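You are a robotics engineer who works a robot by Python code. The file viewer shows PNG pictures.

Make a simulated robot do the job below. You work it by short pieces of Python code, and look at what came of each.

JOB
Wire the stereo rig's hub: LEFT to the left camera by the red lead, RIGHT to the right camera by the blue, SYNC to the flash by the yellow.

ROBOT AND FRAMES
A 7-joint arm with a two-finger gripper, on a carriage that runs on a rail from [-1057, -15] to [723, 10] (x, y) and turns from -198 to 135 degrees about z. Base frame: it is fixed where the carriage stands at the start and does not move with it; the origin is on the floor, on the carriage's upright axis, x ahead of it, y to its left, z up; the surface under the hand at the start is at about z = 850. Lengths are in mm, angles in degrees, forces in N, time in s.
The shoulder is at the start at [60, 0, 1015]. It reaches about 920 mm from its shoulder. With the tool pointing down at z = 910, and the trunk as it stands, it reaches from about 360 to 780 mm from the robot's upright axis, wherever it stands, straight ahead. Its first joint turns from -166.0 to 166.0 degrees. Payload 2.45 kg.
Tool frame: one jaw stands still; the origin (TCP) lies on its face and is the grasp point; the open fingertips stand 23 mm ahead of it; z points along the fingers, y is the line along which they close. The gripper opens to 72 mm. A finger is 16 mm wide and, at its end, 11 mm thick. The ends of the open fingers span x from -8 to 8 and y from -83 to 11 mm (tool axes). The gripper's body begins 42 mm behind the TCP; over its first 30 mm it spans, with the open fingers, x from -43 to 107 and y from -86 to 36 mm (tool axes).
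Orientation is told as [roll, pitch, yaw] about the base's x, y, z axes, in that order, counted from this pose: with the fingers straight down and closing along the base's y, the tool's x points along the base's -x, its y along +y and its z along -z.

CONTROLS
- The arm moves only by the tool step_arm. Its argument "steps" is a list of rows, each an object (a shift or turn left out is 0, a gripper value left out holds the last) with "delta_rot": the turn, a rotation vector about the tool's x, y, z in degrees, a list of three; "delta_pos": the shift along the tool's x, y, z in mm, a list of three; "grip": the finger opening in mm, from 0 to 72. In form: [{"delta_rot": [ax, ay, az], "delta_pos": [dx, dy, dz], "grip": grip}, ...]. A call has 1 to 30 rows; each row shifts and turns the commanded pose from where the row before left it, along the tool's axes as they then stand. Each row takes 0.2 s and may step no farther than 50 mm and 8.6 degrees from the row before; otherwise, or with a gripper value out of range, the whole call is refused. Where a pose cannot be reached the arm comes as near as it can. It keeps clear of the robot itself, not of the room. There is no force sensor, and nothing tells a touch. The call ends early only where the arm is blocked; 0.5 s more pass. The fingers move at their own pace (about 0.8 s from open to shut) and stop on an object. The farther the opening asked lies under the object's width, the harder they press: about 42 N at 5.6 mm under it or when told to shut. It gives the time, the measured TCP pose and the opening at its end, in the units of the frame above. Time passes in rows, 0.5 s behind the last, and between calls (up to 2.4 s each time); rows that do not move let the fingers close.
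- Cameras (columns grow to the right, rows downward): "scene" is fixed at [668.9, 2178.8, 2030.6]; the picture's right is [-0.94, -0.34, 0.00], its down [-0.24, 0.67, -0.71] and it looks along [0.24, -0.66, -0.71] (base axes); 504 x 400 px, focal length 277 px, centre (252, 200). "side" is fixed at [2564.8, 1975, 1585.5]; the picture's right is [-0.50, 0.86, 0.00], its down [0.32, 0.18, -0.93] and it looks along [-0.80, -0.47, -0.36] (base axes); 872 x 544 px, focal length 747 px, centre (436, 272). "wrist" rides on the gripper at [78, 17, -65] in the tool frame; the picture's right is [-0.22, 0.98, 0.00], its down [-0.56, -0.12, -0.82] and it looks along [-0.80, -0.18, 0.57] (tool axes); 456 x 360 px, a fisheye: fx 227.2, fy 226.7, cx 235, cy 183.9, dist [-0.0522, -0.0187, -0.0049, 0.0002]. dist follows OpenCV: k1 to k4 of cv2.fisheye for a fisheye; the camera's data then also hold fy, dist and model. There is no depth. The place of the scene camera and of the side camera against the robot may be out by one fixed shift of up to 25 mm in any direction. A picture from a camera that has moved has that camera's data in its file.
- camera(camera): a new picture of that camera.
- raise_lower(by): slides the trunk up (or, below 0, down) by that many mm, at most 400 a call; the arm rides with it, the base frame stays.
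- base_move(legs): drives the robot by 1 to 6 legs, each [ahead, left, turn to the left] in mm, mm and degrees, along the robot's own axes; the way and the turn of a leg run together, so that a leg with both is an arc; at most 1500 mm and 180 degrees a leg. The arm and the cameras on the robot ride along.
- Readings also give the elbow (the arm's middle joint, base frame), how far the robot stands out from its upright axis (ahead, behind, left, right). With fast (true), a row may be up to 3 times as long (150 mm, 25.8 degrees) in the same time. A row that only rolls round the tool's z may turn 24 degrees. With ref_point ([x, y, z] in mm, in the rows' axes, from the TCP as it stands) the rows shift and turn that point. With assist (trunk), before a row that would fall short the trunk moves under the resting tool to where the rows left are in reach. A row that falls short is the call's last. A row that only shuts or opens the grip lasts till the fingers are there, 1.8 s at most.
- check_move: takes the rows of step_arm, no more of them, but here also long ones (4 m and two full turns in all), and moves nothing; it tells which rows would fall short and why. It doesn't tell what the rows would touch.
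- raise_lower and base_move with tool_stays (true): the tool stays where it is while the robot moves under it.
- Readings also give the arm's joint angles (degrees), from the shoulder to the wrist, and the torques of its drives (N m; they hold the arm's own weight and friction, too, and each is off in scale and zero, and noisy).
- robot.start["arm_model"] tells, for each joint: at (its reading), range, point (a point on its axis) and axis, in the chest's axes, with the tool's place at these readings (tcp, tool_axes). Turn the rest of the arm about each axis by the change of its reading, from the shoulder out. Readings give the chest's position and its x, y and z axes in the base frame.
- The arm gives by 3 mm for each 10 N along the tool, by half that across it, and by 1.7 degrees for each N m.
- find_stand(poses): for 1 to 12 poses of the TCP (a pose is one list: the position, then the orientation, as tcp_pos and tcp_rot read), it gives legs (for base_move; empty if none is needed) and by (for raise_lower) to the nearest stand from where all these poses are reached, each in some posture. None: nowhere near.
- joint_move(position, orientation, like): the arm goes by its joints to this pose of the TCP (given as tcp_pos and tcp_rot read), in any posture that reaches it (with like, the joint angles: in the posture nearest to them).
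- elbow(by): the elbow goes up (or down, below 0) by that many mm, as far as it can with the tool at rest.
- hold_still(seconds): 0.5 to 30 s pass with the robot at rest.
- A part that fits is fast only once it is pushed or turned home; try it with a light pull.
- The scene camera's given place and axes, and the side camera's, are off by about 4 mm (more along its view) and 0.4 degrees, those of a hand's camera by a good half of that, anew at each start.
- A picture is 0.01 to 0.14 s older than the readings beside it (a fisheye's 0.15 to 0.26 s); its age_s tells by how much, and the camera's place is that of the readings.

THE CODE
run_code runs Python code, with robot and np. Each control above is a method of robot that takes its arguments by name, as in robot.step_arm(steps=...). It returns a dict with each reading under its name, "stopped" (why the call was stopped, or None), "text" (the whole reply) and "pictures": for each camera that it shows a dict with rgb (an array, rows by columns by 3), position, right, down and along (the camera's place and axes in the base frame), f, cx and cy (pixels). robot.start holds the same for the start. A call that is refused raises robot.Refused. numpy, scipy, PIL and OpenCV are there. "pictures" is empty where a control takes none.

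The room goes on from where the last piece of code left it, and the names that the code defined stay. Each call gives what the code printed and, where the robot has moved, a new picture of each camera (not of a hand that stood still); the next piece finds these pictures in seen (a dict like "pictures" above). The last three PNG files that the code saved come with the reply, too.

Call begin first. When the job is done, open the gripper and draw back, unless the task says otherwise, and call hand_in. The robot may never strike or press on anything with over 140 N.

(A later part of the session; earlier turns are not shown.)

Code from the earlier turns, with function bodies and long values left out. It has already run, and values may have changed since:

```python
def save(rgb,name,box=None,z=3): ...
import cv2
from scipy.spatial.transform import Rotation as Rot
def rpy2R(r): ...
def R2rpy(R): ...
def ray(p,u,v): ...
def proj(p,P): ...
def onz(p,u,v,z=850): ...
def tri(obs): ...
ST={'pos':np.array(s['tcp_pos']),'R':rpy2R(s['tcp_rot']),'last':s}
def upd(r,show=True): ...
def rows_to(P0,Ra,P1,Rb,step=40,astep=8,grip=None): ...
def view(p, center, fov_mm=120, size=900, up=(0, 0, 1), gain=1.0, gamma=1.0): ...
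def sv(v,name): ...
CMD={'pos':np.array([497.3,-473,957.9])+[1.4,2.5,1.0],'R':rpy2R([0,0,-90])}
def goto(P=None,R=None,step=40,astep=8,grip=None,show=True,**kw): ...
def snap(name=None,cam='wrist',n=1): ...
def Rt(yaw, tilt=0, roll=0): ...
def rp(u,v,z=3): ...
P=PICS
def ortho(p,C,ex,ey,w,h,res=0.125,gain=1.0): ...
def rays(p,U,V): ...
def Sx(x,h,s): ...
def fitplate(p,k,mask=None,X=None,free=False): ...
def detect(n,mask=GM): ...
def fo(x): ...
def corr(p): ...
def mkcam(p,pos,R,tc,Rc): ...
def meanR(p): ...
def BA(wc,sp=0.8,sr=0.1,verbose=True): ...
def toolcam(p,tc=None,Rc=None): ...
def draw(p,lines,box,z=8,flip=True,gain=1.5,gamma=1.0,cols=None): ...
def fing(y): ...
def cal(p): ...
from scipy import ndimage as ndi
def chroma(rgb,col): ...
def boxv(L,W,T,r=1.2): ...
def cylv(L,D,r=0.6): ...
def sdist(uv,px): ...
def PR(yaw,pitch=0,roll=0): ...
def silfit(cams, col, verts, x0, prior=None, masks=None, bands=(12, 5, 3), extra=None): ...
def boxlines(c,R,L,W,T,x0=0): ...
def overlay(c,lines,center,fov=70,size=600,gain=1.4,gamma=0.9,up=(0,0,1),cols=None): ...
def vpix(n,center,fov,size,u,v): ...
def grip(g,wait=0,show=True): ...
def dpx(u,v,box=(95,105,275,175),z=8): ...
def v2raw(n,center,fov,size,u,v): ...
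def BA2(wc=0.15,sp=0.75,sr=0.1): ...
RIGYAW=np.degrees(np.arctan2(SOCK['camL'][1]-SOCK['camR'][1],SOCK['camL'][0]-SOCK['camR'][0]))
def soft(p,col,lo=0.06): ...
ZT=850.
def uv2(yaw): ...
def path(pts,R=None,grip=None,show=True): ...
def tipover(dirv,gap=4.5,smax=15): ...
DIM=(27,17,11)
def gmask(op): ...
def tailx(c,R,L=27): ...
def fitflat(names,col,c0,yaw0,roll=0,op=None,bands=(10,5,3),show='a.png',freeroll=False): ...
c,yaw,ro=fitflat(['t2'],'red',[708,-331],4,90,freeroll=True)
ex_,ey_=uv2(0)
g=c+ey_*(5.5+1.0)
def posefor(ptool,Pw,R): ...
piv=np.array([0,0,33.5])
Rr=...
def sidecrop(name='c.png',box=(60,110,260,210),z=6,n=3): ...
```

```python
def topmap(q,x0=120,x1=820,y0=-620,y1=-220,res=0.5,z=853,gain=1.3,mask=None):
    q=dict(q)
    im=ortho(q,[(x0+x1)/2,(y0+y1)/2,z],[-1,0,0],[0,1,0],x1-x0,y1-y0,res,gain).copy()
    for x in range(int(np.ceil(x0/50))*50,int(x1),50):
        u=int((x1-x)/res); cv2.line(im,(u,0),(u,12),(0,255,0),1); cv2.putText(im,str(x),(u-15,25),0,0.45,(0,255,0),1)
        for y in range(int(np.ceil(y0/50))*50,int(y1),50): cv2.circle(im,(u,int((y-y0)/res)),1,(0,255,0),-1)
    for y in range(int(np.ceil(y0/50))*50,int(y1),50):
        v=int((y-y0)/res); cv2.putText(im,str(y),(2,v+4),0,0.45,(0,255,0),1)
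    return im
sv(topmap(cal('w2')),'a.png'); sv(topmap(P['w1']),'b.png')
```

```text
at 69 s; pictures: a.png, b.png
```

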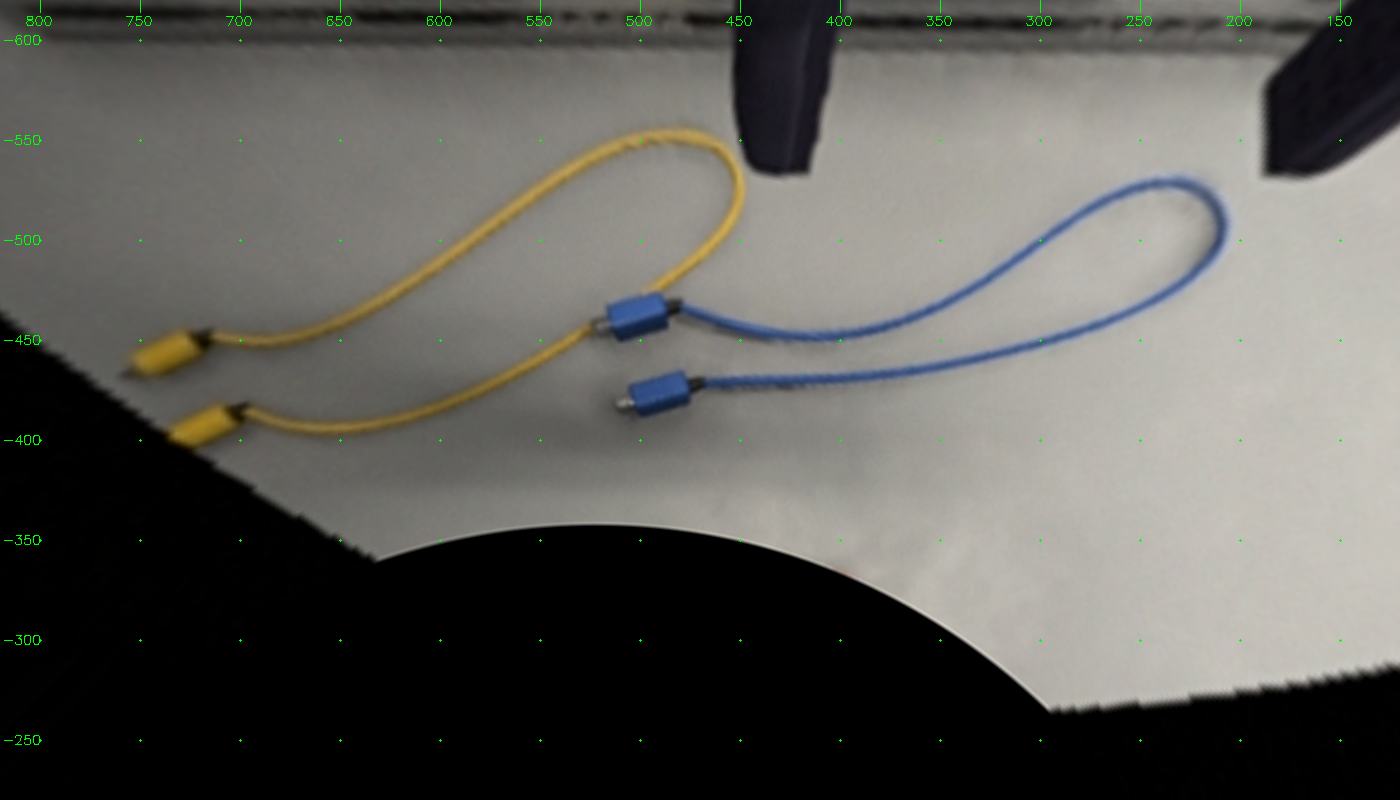

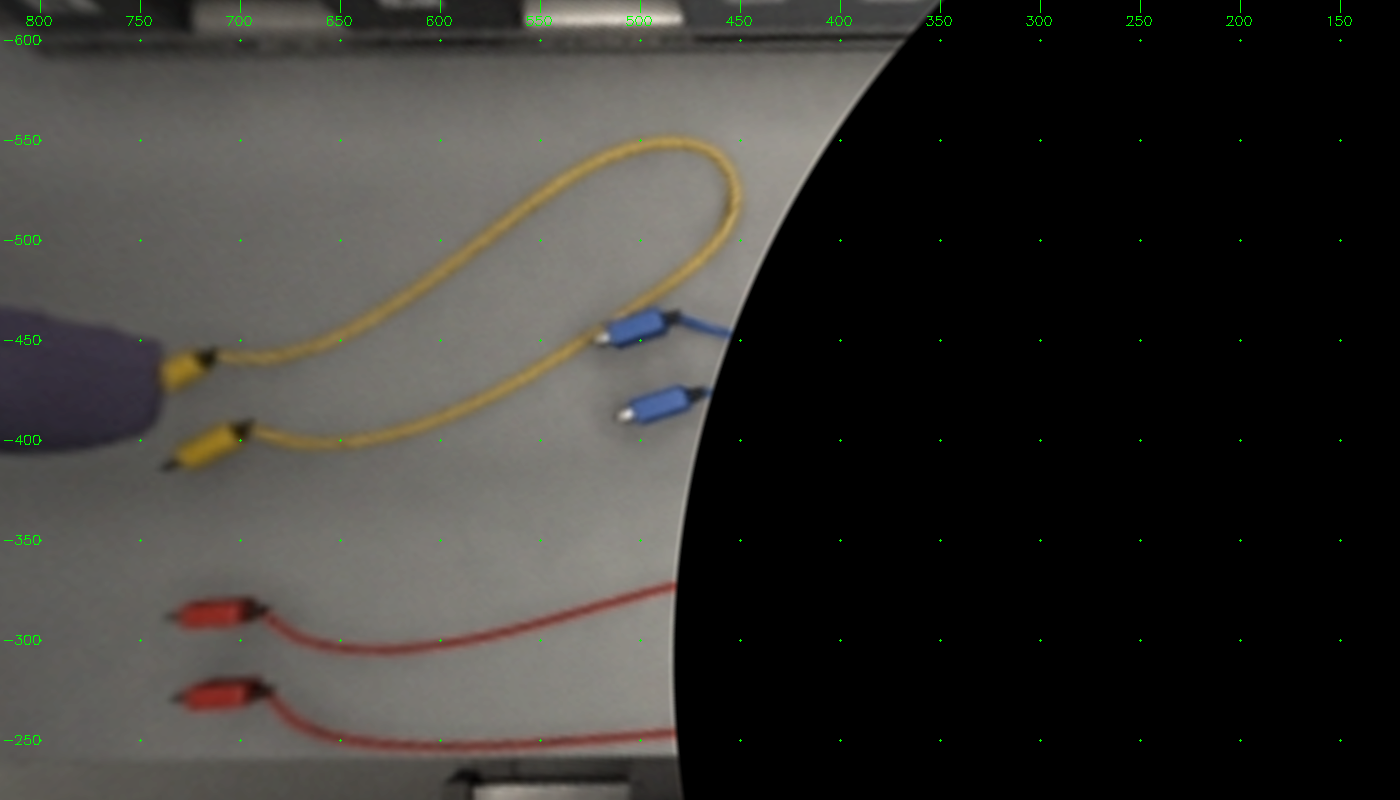

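```python
def goto_ref(ptool,Pw,R,n=None,step=15,astep=6,show=True,grip=None):
    # move so that tool point ptool travels straight to Pw while turning to R
    ptool=np.array(ptool,float); A=CMD['pos']+CMD['R']@ptool; Ra=CMD['R'].copy(); Pw=np.array(Pw,float)
    rv=Rot.from_matrix(Ra.T@R).as_rotvec(degrees=True)
    n=n or int(max(1,np.ceil(np.linalg.norm(Pw-A)/step),np.ceil(np.linalg.norm(rv)/astep)))
    rows=[];p0=CMD['pos'];Rp=Ra;poses=[]
    for i in range(1,n+1):
        Ri=Ra@Rot.from_rotvec(rv*i/n,degrees=True).as_matrix(); p1=A+(Pw-A)*i/n-Ri@ptool
        rr=rows_to(p0,Rp,p1,Ri,50,8.6,grip); assert len(rr)==1; rows+=rr; p0=p1;Rp=Ri
    for i in range(0,len(rows),30):
        r=upd(robot.step_arm(steps=rows[i:i+30]),show)
        if r['stopped']:
            print('STOPPED',r['text']); CMD['pos']=ST['pos'].copy(); CMD['R']=ST['R'].copy(); return r
    CMD['pos']=p0.copy();CMD['R']=R.copy()
    if show: print('  err',ST['pos']-p0,Rot.from_matrix(ST['R']@R.T).as_rotvec(degrees=True))
    return r
piv=np.array([0,0,33.0])
goto_ref(piv,[660,-362,880],Rt(-45),step=10)
goto_ref(piv,[660,-362,880],Rt(-45,0,-50))
p=snap('t5',n=2); sv(view(cal(p),[650,-350,875],160,800,gain=1.3),'a.png'); sidecrop();
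```

```text
t 70.7 pos [661.0, -361.5, 912.1] rot [0.0, -0.1, -44.8] open 10.6 stop None 
  q [63.8, 27.8, 3.2, 122.5, -11.7, 34.4, -22.7] tau [0.21, -17.93, 1.29, -5.48, -0.27, -0.14, 0.03]
  err [ 1.   0.5 -0.9] [-0.07 -0.07  0.2 ]
t 72.8 pos [679.0, -345.5, 901.2] rot [-50.1, -0.1, -45.1] open 10.6 stop None 
  q [3.5, 46.7, -45.6, 126.5, -50.3, 33.0, 35.5] tau [0.04, -18.37, -4.88, -3.52, -0.6, 0.55, 0.12]
  err [ 1.12 -1.38 -0.01] [-0.14  0.   -0.1 ]
at 73 s; pictures: scene, wrist, side, a.png, c.png
```

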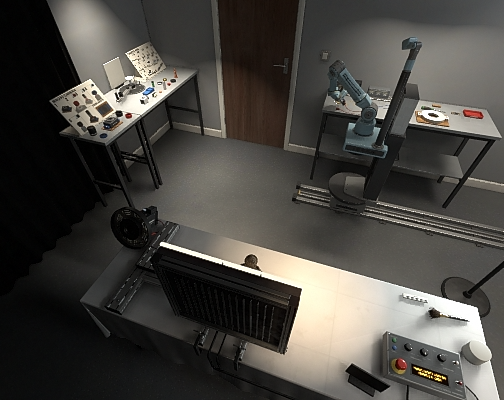

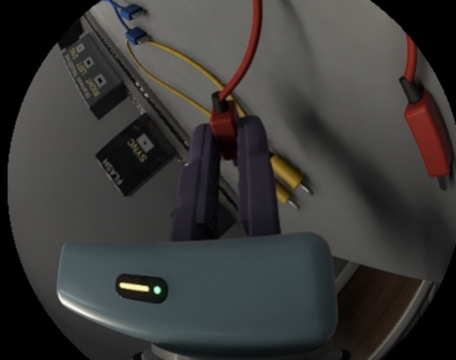

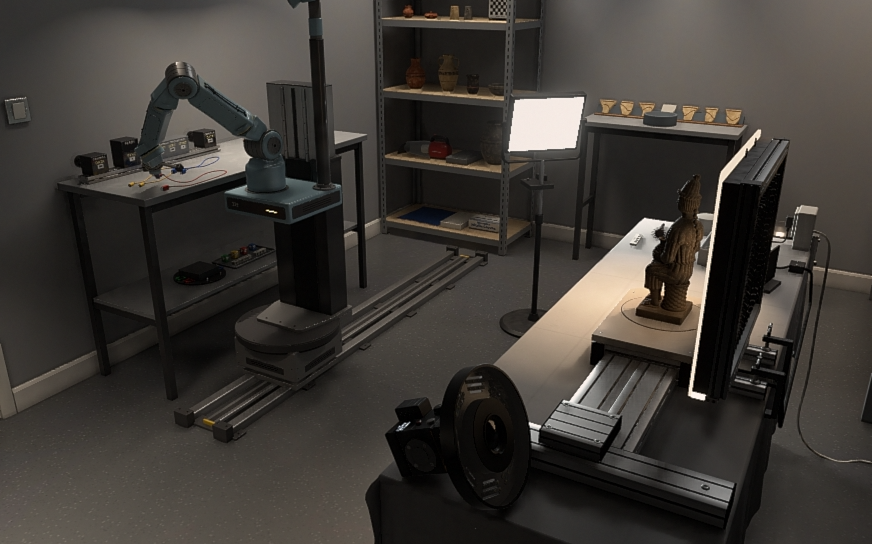

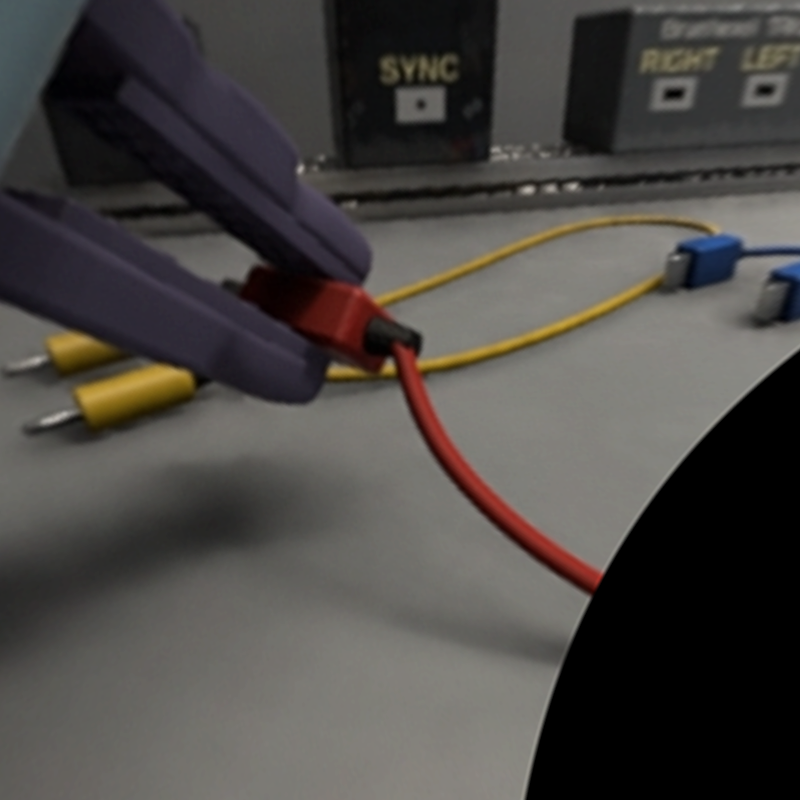

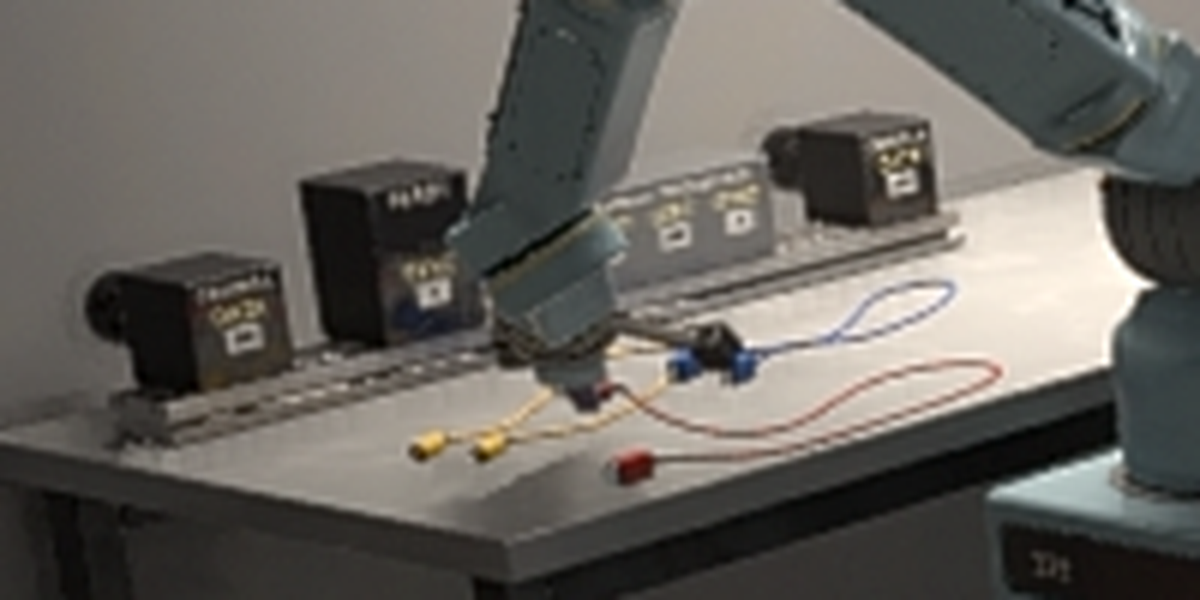

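```python
hd=-60; ex_,ey_=uv2(hd)
goto_ref(piv,[628,-370,875],Rt(hd,0,-50))
goto_ref(piv,[628,-370,856],Rt(hd,0,-50),step=6)
p=snap('t6',n=2); q=cal(p); 
print('pivot by reading',q['tp']+q['tR']@piv)
sv(view(q,[630,-365,862],110,800,gain=1.4),'a.png'); sidecrop();
```

```text
t 73.8 pos [651.0, -358.6, 896.4] rot [-50.1, 0.2, -60.0] open 10.6 stop None 
  q [11.7, 47.3, -42.1, 122.0, -43.4, 43.3, 30.6] tau [-0.27, -18.04, -3.8, -3.74, -0.48, 0.52, 0.05]
  err [ 1.11 -1.24  0.19] [0.12 0.19 0.  ]
t 75.0 pos [650.5, -358.8, 876.4] rot [-50.2, 0.2, -60.2] open 10.6 stop None 
  q [12.4, 50.1, -41.2, 121.9, -42.4, 40.8, 32.8] tau [0.19, -18.92, -3.78, -3.5, -0.48, 0.44, 0.04]
  err [ 0.61 -1.44 -0.81] [ 0.07  0.27 -0.2 ]
pivot by reading [ 628.89 -371.22  854.73]
at 75 s; pictures: scene, wrist, side, a.png, c.png
```

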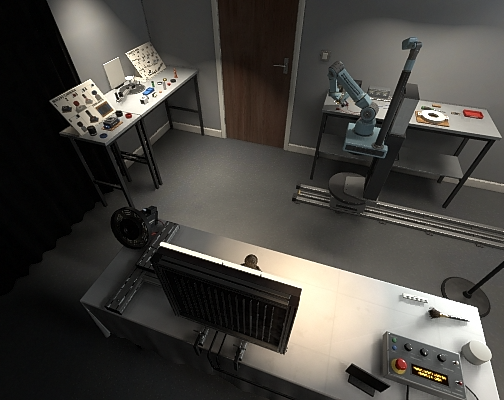

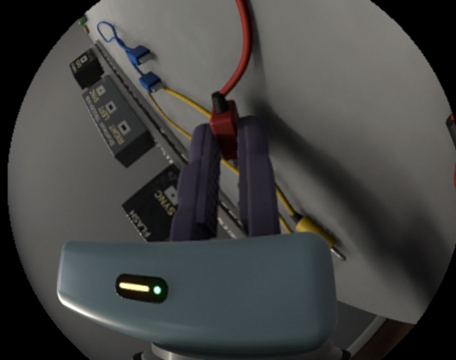

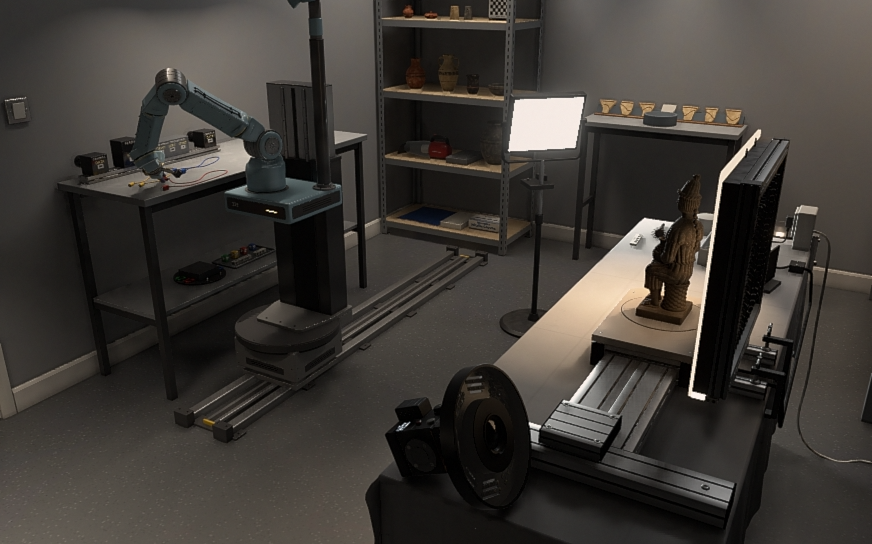

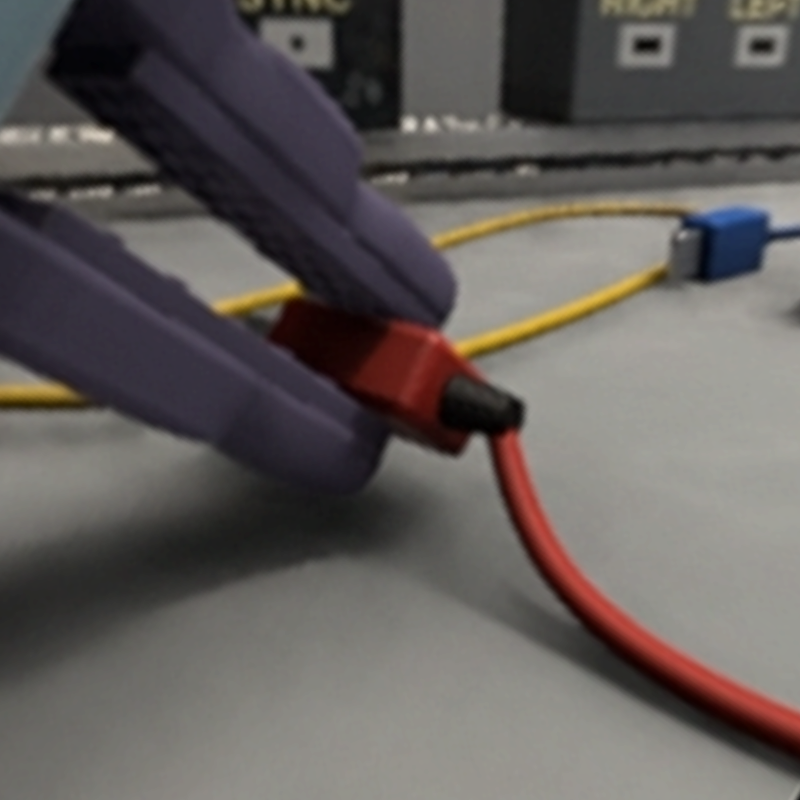

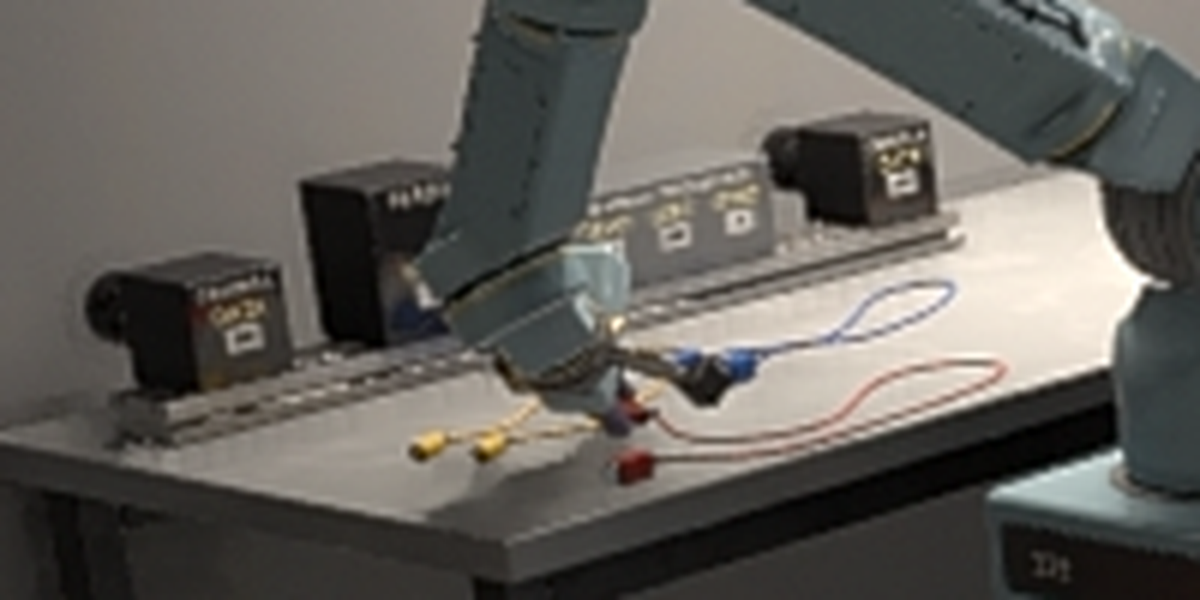

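```python
goto(CMD['pos']+[0,0,-3],step=2)
grip(14,2)
p=snap('t7',n=2); a=view(cal(p),[630,-365,862],110,600,gain=1.4)['rgb']
goto(CMD['pos']+ey_*12,step=2)
p=snap('t8',n=2); b=view(cal(p),[630,-365,862],110,600,gain=1.4)['rgb']
sv(np.hstack([a,b]),'a.png')
```

```text
t 75.6 pos [649.8, -357.4, 874.5] rot [-50.1, 0.2, -60.1] open 10.6 stop None 
  q [12.5, 50.5, -41.1, 121.8, -42.3, 40.4, 33.1] tau [-0.24, -18.4, -3.95, -3.0, -0.48, 0.35, 0.13]
  err [-0.09 -0.04  0.29] [ 0.12  0.19 -0.1 ]
t 76.3 pos [649.7, -357.3, 874.4] rot [-50.1, 0.2, -60.1] open 13.8 stop None 
  q [12.5, 50.5, -41.1, 121.8, -42.3, 40.4, 33.1] tau [0.1, -18.94, -3.89, -3.31, -0.57, 0.44, 0.08]
t 77.8 pos [660.4, -352.9, 872.9] rot [-50.2, 0.2, -60.3] open 13.8 stop None 
  q [11.5, 50.4, -40.4, 121.2, -41.8, 42.1, 32.8] tau [-0.97, -18.01, -3.54, -3.81, -0.36, 0.2, 0.08]
  err [ 0.12 -1.54 -1.31] [ 0.07  0.27 -0.3 ]
at 78 s; pictures: scene, wrist, side, a.png
```

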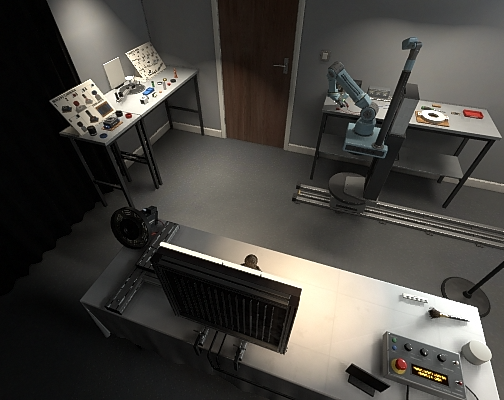

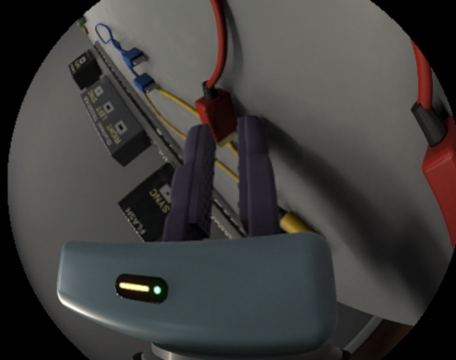

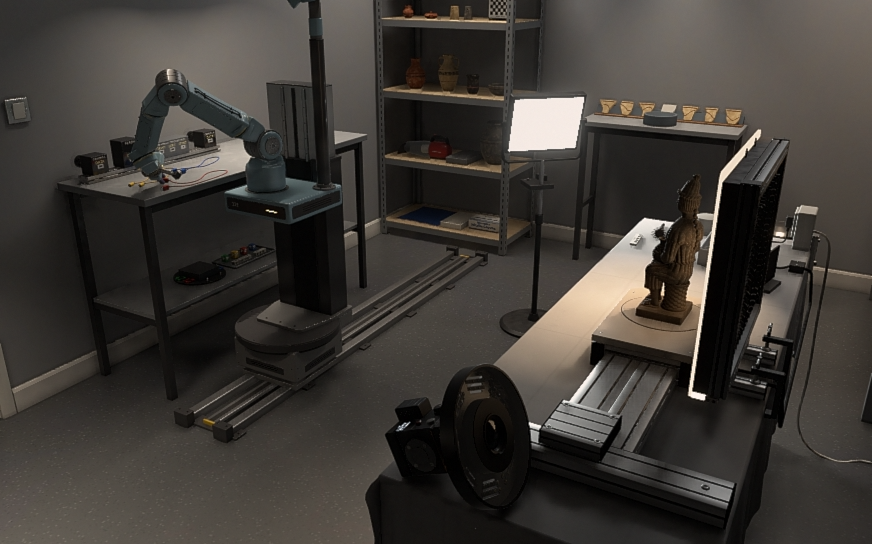

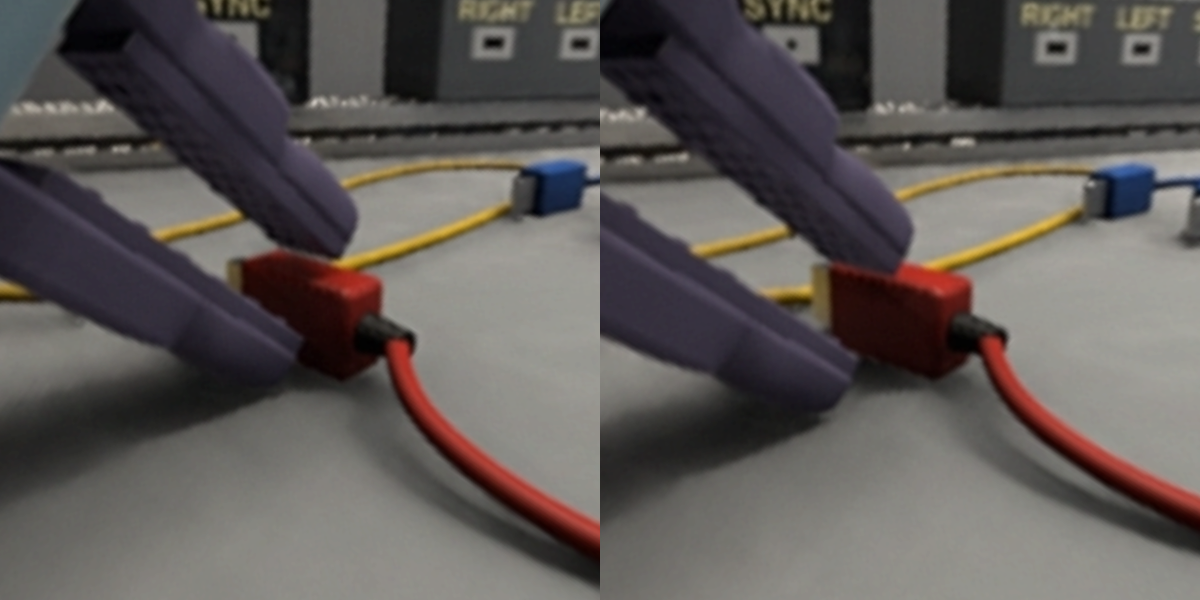

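```python
goto(CMD['pos']+[0,0,4],step=4,show=False)
goto(CMD['pos']+ey_*8+[0,0,30],step=10,show=False)
goto_ref([0,0,23],[628,-368,885],Rt(hd),grip=45)
goto(CMD['pos']+ey_*14,show=False)
snap('t9',n=2)
c,yaw,ro=fitflat(['t9'],'red',[626,-374],-60,90,freeroll=True)
```

```text
t 81.7 pos [627.8, -368.4, 907.3] rot [-0.1, -0.3, -59.9] open 44.8 stop None 
  q [64.6, 27.5, -1.7, 124.4, -6.5, 32.4, -16.3] tau [-0.41, -16.98, 0.96, -5.37, -0.16, -0.15, 0.11]
  err [-0.2 -0.4 -0.7] [-0.31 -0.06  0.1 ]
fit [ 626.78 -370.09  -61.14   90.57] rms 0.155 sd [0.08 0.15 0.45 0.61]
at 82 s; pictures: scene, wrist, side, a.png
```

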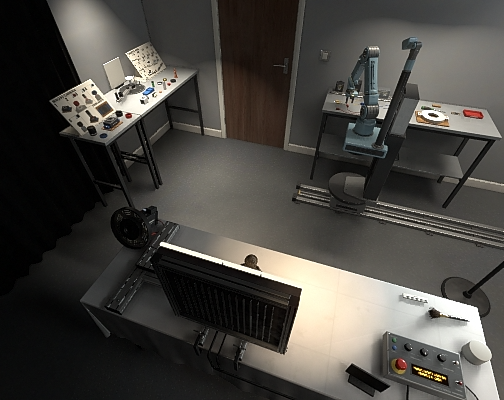

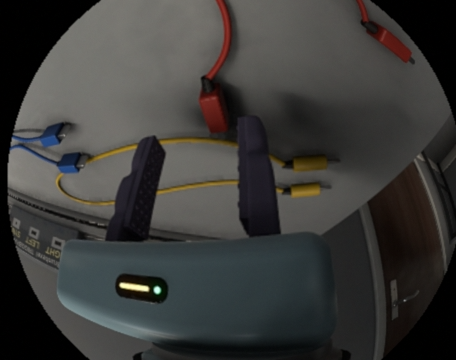

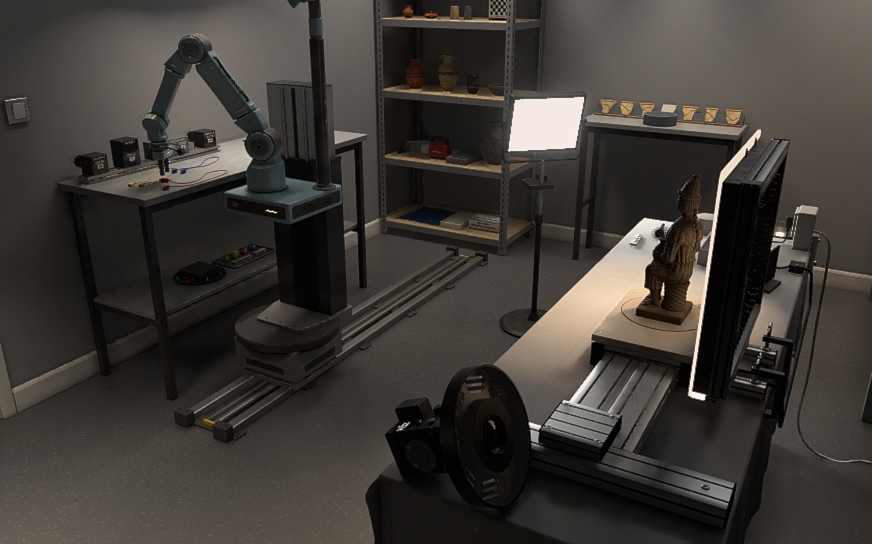

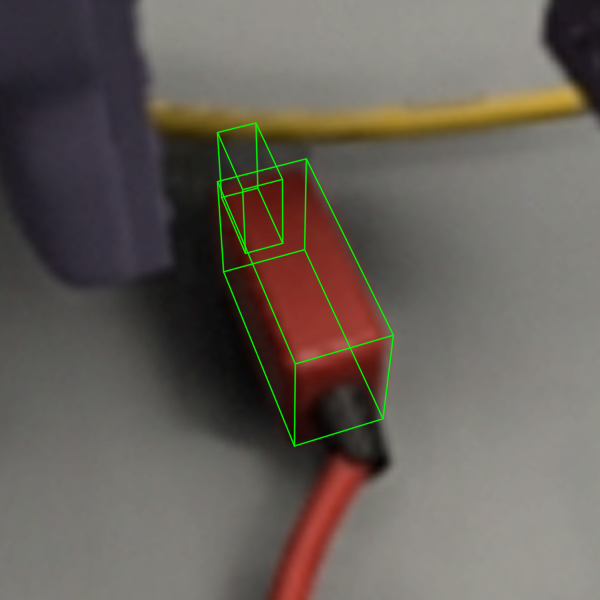

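```python
AM=robot.start['arm_model']
def fk(q):
    pts=np.array(AM['point'],float);ax=np.array(AM['axis'],float);ax/=np.linalg.norm(ax,axis=1)[:,None]
    R=np.eye(3);t=np.zeros(3);Ps=[];As=[]
    for i in range(7):
        Ps.append(R@pts[i]+t);As.append(R@ax[i])
        Ri=Rot.from_rotvec(ax[i]*(q[i]-AM['at'][i]),degrees=True).as_matrix()
        t=t+R@(pts[i]-Ri@pts[i]);R=R@Ri
    return R@np.array(AM['tcp'])+t,R@np.array(AM['tool_axes']).T,np.array(Ps),np.array(As)
def taus(n=4):
    T=[]
    for i in range(n): r=upd(robot.step_arm(steps=[{}]),False); T.append(r['joint torques'])
    return np.mean(T,0)
SIG=np.array([.35,.4,.3,.3,.08,.1,.05])
def force(dt,ptool=(0,0,20)):
    t,R,Ps,As=fk(ST['last']['joint angles']); X=t+R@np.array(ptool,float)
    J=np.cross(As,X-Ps)/1000
    return np.linalg.lstsq(J/SIG[:,None],-dt/SIG,rcond=None)[0]   # force on the tool
def fkpos():
    r=ST['last']; return fk(r['joint angles'])[0]+np.array(r['chest position'])
print(fkpos(),ST['pos'])
ex_,ey_=uv2(yaw); grip(0,1)
Rp=Rt(yaw,0,22); cp=np.array([0,-4,23.]); E0=np.array([c[0],c[1],867.])-ey_*5
goto_ref(cp,E0+[0,0,12],Rp)
goto_ref(cp,E0+[0,0,2],Rp,step=4)
T0=taus()
def look(name,center,fov=80,size=500,gain=1.5,lines=[]):
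    p=snap(name,n=2); return overlay(cal(p),lines,center,fov,size,gain=gain)
ims=[look('u0',c+[0,0,3])]
for dz in (-2,-1.5):
    goto(CMD['pos']+[0,0,dz]); print('F',force(taus()-T0),fk(ST['last']['joint angles'])[0]); ims.append(look(None,c+[0,0,3]))
sv(np.hstack(ims),'a.png')
```

```text
[ 640.59 -359.14  907.25] [ 638.1 -361.4  906.6]
t 83.2 pos [639.3, -362.2, 907.7] rot [-0.1, -0.3, -59.9] open 0.1 stop None 
  q [62.3, 27.4, -1.9, 124.6, -6.4, 32.2, -14.3] tau [0.36, -16.34, 1.12, -5.16, -0.23, 0.02, 0.08]
t 84.6 pos [619.1, -375.0, 900.7] rot [21.9, 0.0, -61.0] open 0.1 stop None 
  q [90.6, 32.3, 18.1, 121.8, 10.7, 39.8, -42.4] tau [0.24, -17.49, 3.19, -5.25, 0.0, 0.09, 0.13]
  err [ 1.   -0.13 -1.12] [-0.05  0.09  0.14]
t 85.5 pos [619.0, -375.1, 891.5] rot [21.9, -0.1, -61.2] open 0.1 stop None 
  q [90.5, 33.7, 18.1, 122.0, 11.4, 38.1, -42.4] tau [-0.19, -16.84, 2.87, -4.69, 0.02, 0.18, 0.05]
  err [ 0.9  -0.23 -0.32] [-0.14  0.04 -0.06]
t 87.1 pos [618.8, -375.1, 891.4] rot [21.9, -0.2, -61.2] open 0.1 stop None 
  q [90.6, 33.7, 18.1, 122.0, 11.4, 38.0, -42.5] tau [0.18, -14.93, 2.83, -4.03, -0.08, -0.2, 0.05]
  err [ 0.7  -0.23  1.58] [-0.22 -0.01 -0.06]
F [-0.85  0.48  4.56] [ 218.43 -380.11 -122.67]
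t 88.9 pos [618.9, -375.0, 891.3] rot [21.9, -0.3, -61.2] open 0.1 stop None 
  q [90.6, 33.8, 18.2, 122.0, 11.6, 37.8, -42.5] tau [-1.0, -14.11, 2.82, -3.11, -0.22, -0.33, 0.08]
  err [ 0.8  -0.13  2.98] [-0.31 -0.06 -0.06]
F [-1.63  0.93  9.81] [ 219.32 -380.43 -122.54]
at 90 s; pictures: scene, wrist, side, a.png
```

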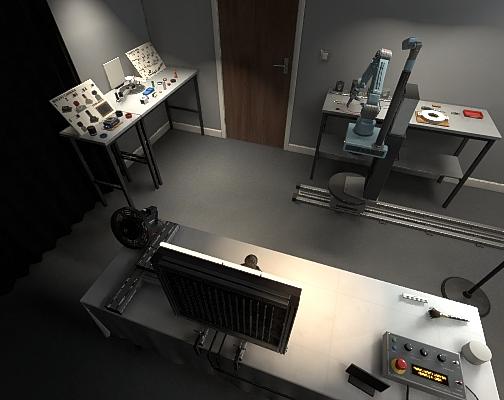

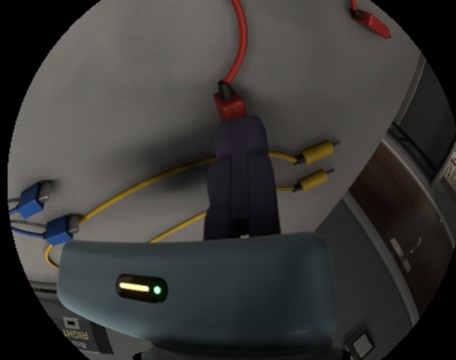

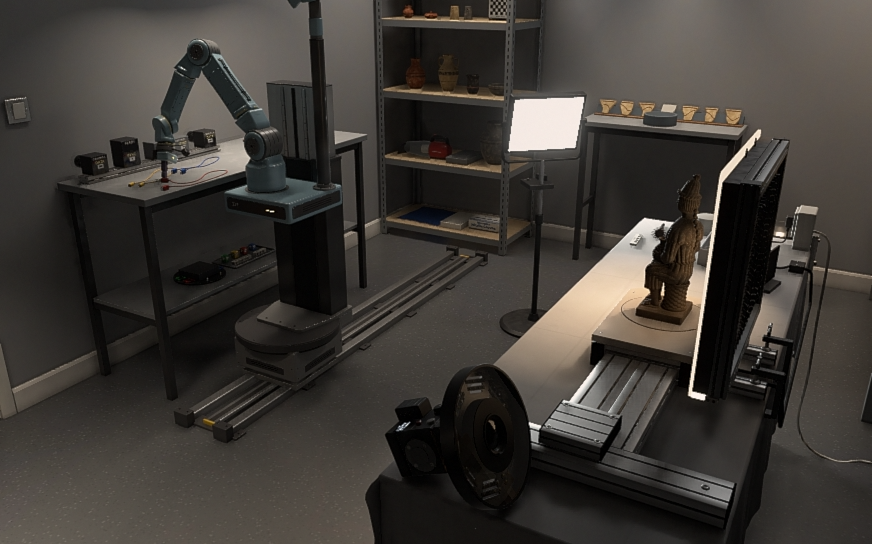

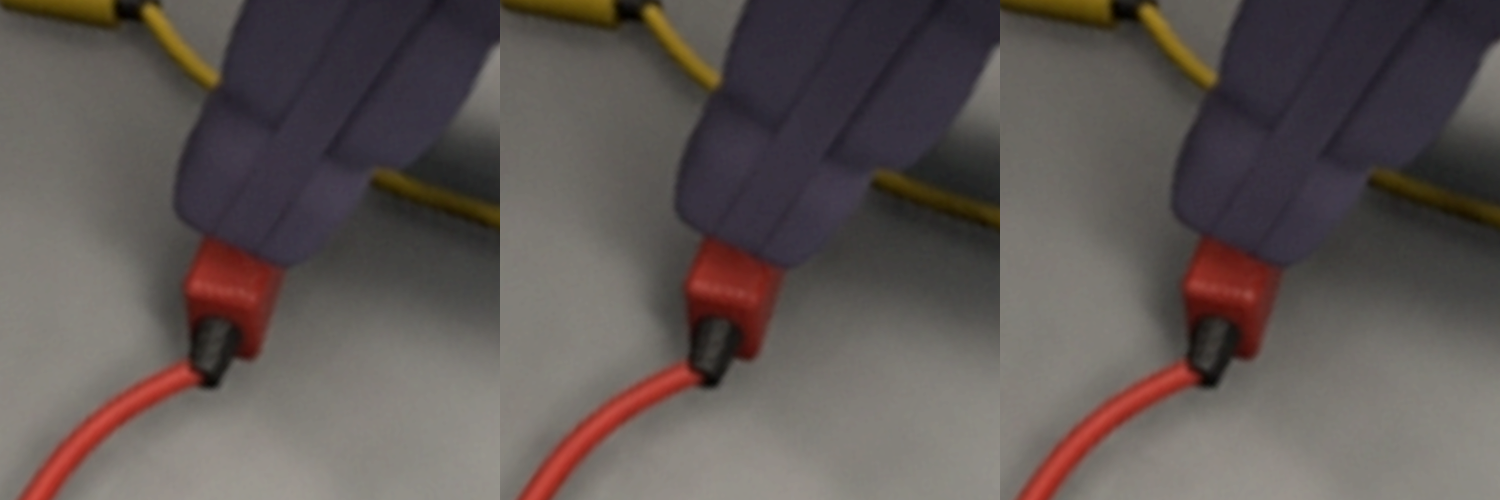

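```python
A0=CMD['pos'].copy(); ims=[]
for seg in ([(1.5,-.1),(3,-.3),(4.5,-.6),(5.8,-1)],[(7.2,-1.6),(8.6,-1.6),(10,-1.6)],[(12,-1.8),(14.2,-2.1)]):
    path([A0-ey_*a+[0,0,b] for a,b in seg]); print('F',force(taus(2)-T0)); ims.append(look(None,c-ey_*5))
sv(np.hstack(ims),'a.png')
```

```text
t 91.0 pos [613.2, -379.7, 890.4] rot [21.8, -0.3, -61.2] open 0.1 stop None 
  q [91.2, 34.0, 17.9, 121.7, 11.1, 38.2, -43.1] tau [-0.2, -13.43, 2.72, -3.44, -0.3, -0.17, 0.09]
  err [ 0.18 -2.03  3.08]
F [-1.5  -0.35  8.8 ]
t 92.4 pos [609.7, -380.6, 888.9] rot [22.1, -0.3, -60.9] open 0.1 stop None 
  q [91.8, 34.3, 18.0, 121.5, 11.0, 38.5, -43.8] tau [0.62, -13.97, 1.83, -3.31, -0.41, -0.25, 0.06]
  err [ 0.36 -0.9   2.18]
F [0.4  0.71 8.68]
t 93.8 pos [605.8, -381.3, 888.0] rot [22.1, -0.2, -60.9] open 0.1 stop None 
  q [92.3, 34.5, 17.9, 121.3, 10.7, 38.7, -44.3] tau [0.21, -15.67, 2.47, -3.44, -0.25, -0.2, 0.1]
  err [0.13 0.42 1.78]
F [ 0.64 -0.29  5.26]
at 94 s; pictures: scene, wrist, side, a.png
```

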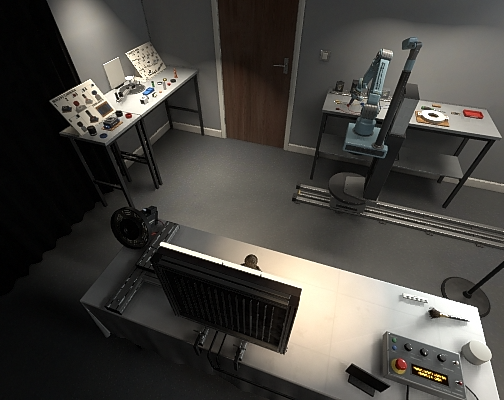

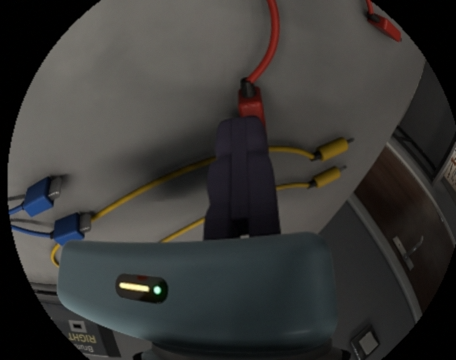

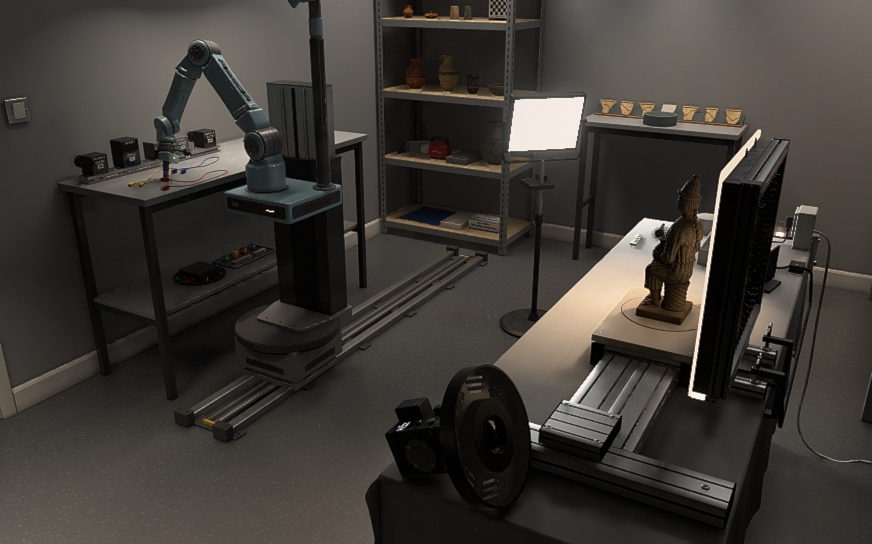

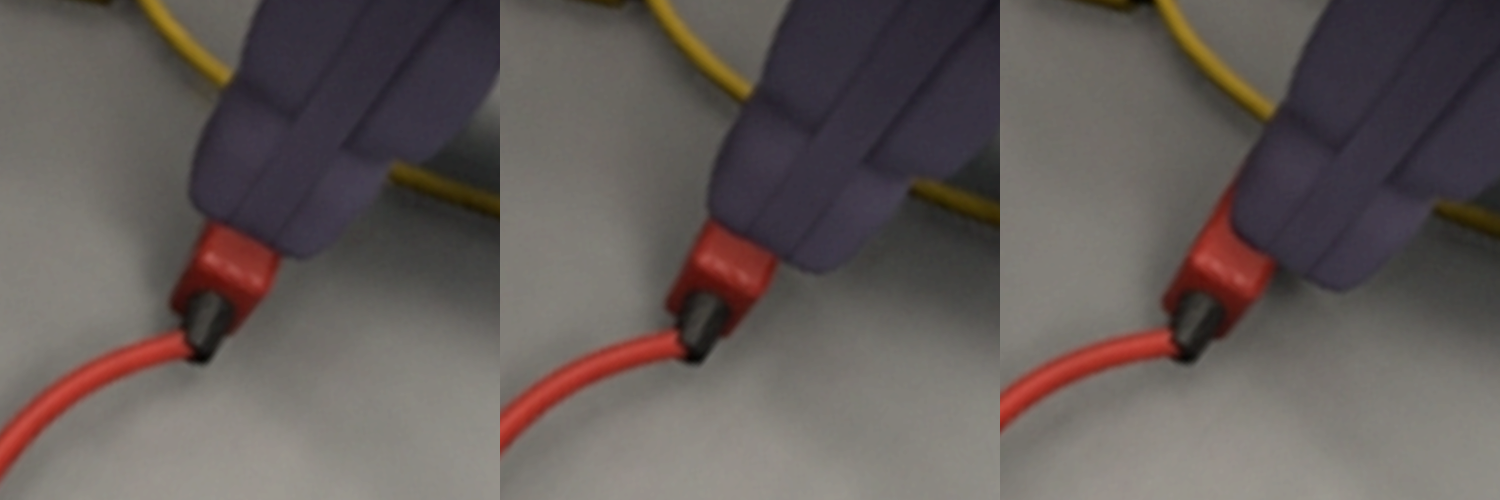

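```python
A0=CMD['pos'].copy(); ims=[]
for seg in ([(1.5,-.7),(3,-1.4)],[(4.5,-2),(6,-2.8)],[(7.3,-3.6),(8.5,-4.5)]):
    path([A0-ey_*a+[0,0,b] for a,b in seg]); print('F',force(taus(2)-T0)); ims.append(look(None,c-ey_*5))
sv(np.hstack(ims),'a.png')
```

```text
t 95.0 pos [602.6, -384.7, 887.7] rot [22.1, -0.3, -60.9] open 0.1 stop None 
  q [92.7, 34.6, 17.8, 121.1, 10.6, 38.9, -44.6] tau [0.49, -13.58, 1.98, -3.74, -0.44, -0.28, 0.06]
  err [-0.44 -1.53  2.88]
F [-1.42  0.72  9.96]
t 96.5 pos [599.2, -386.1, 886.3] rot [22.1, -0.3, -60.9] open 0.1 stop None 
  q [93.0, 34.8, 17.7, 120.9, 10.4, 39.0, -45.0] tau [-1.39, -13.49, 3.03, -3.18, -0.05, -0.27, 0.15]
  err [-1.21 -1.48  2.88]
F [-4.15  0.48 10.62]
t 98.0 pos [596.2, -387.8, 885.2] rot [21.8, -0.2, -61.2] open 0.1 stop None 
  q [93.3, 35.1, 17.4, 120.7, 10.2, 39.0, -45.3] tau [-2.9, -14.15, 4.43, -3.53, 0.19, 0.09, 0.13]
  err [-2.02 -1.97  3.48]
F [-0.13  0.32 -2.  ]
at 99 s; pictures: scene, wrist, side, a.png
```

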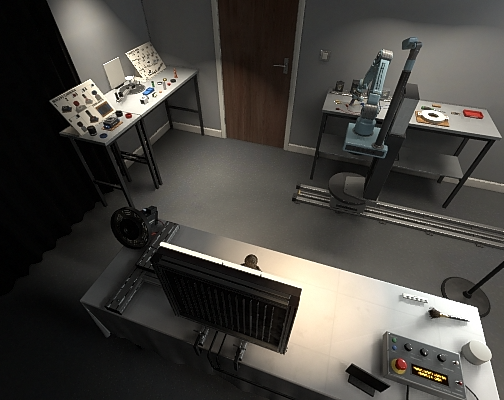

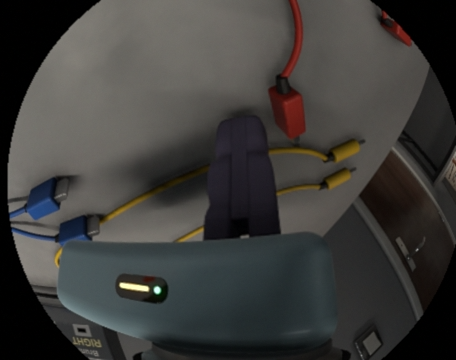

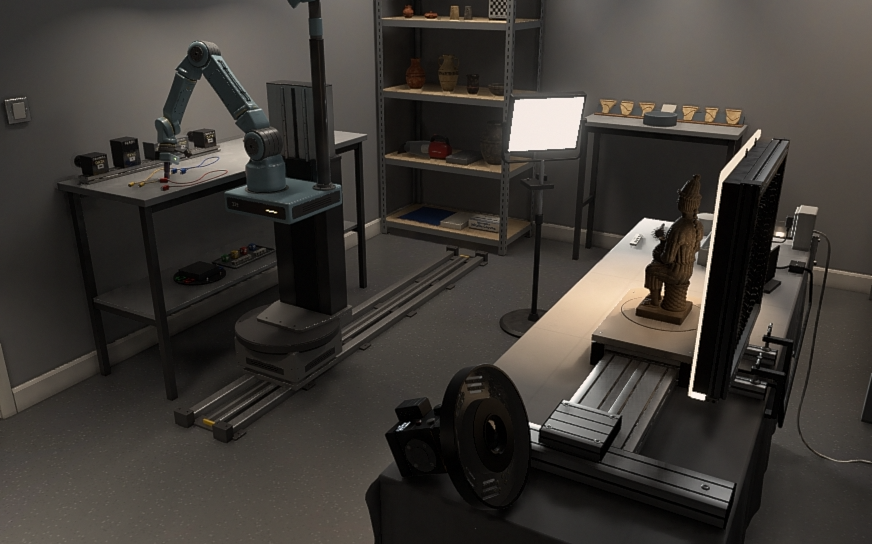

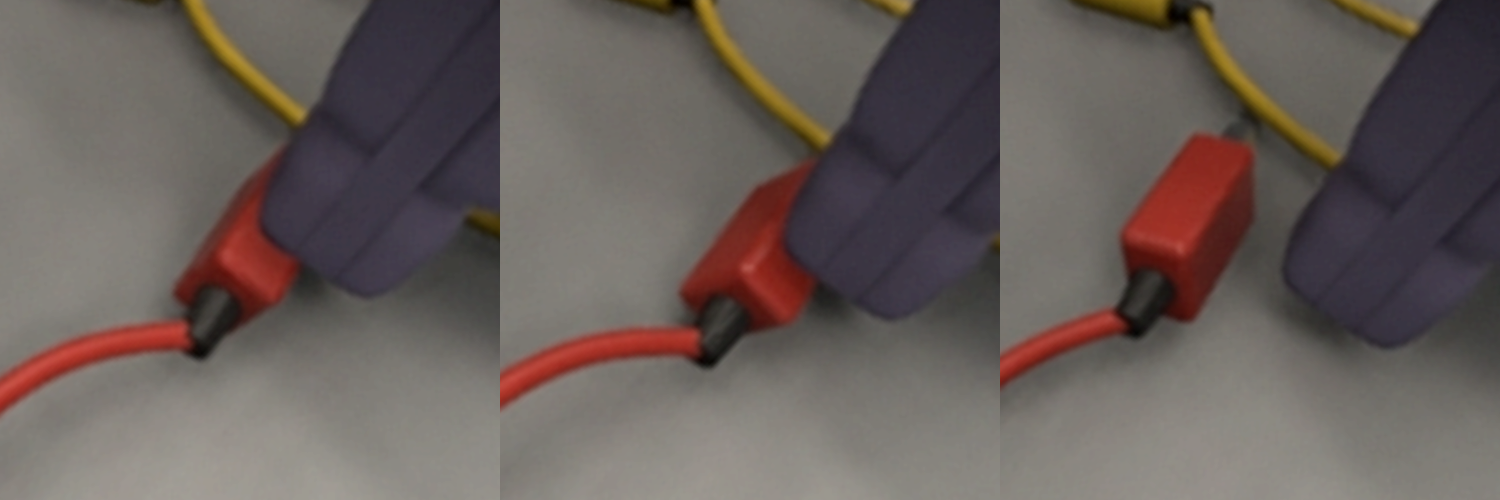

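```python
goto(CMD['pos']+[0,0,40],step=15,show=False)
HD=-90+RIGYAW
goto([560,-450,1000],Rt(HD,0),grip=30)
Rh=Rt(HD,30,-90); print(Rh)
print(robot.check_move(steps=rows_to(CMD['pos'],CMD['R'],[420,-530,1010],Rh))['text'])
```

```text
t 101.4 pos [560.1, -450.5, 999.4] rot [-0.1, 0.3, -89.4] open 30.0 stop None 
  q [73.7, 24.1, -5.1, 108.0, -12.1, 56.3, -6.1] tau [0.24, -17.08, 1.48, -7.61, -0.19, -0.03, 0.08]
  err [ 0.1 -0.5 -0.6] [ 0.3   0.1  -0.12]
[[-0.51  0.   -0.86]
 [ 0.86  0.   -0.51]
 [-0.   -1.   -0.  ]]
every row is in reach
at 101 s; pictures: scene, wrist, side
```

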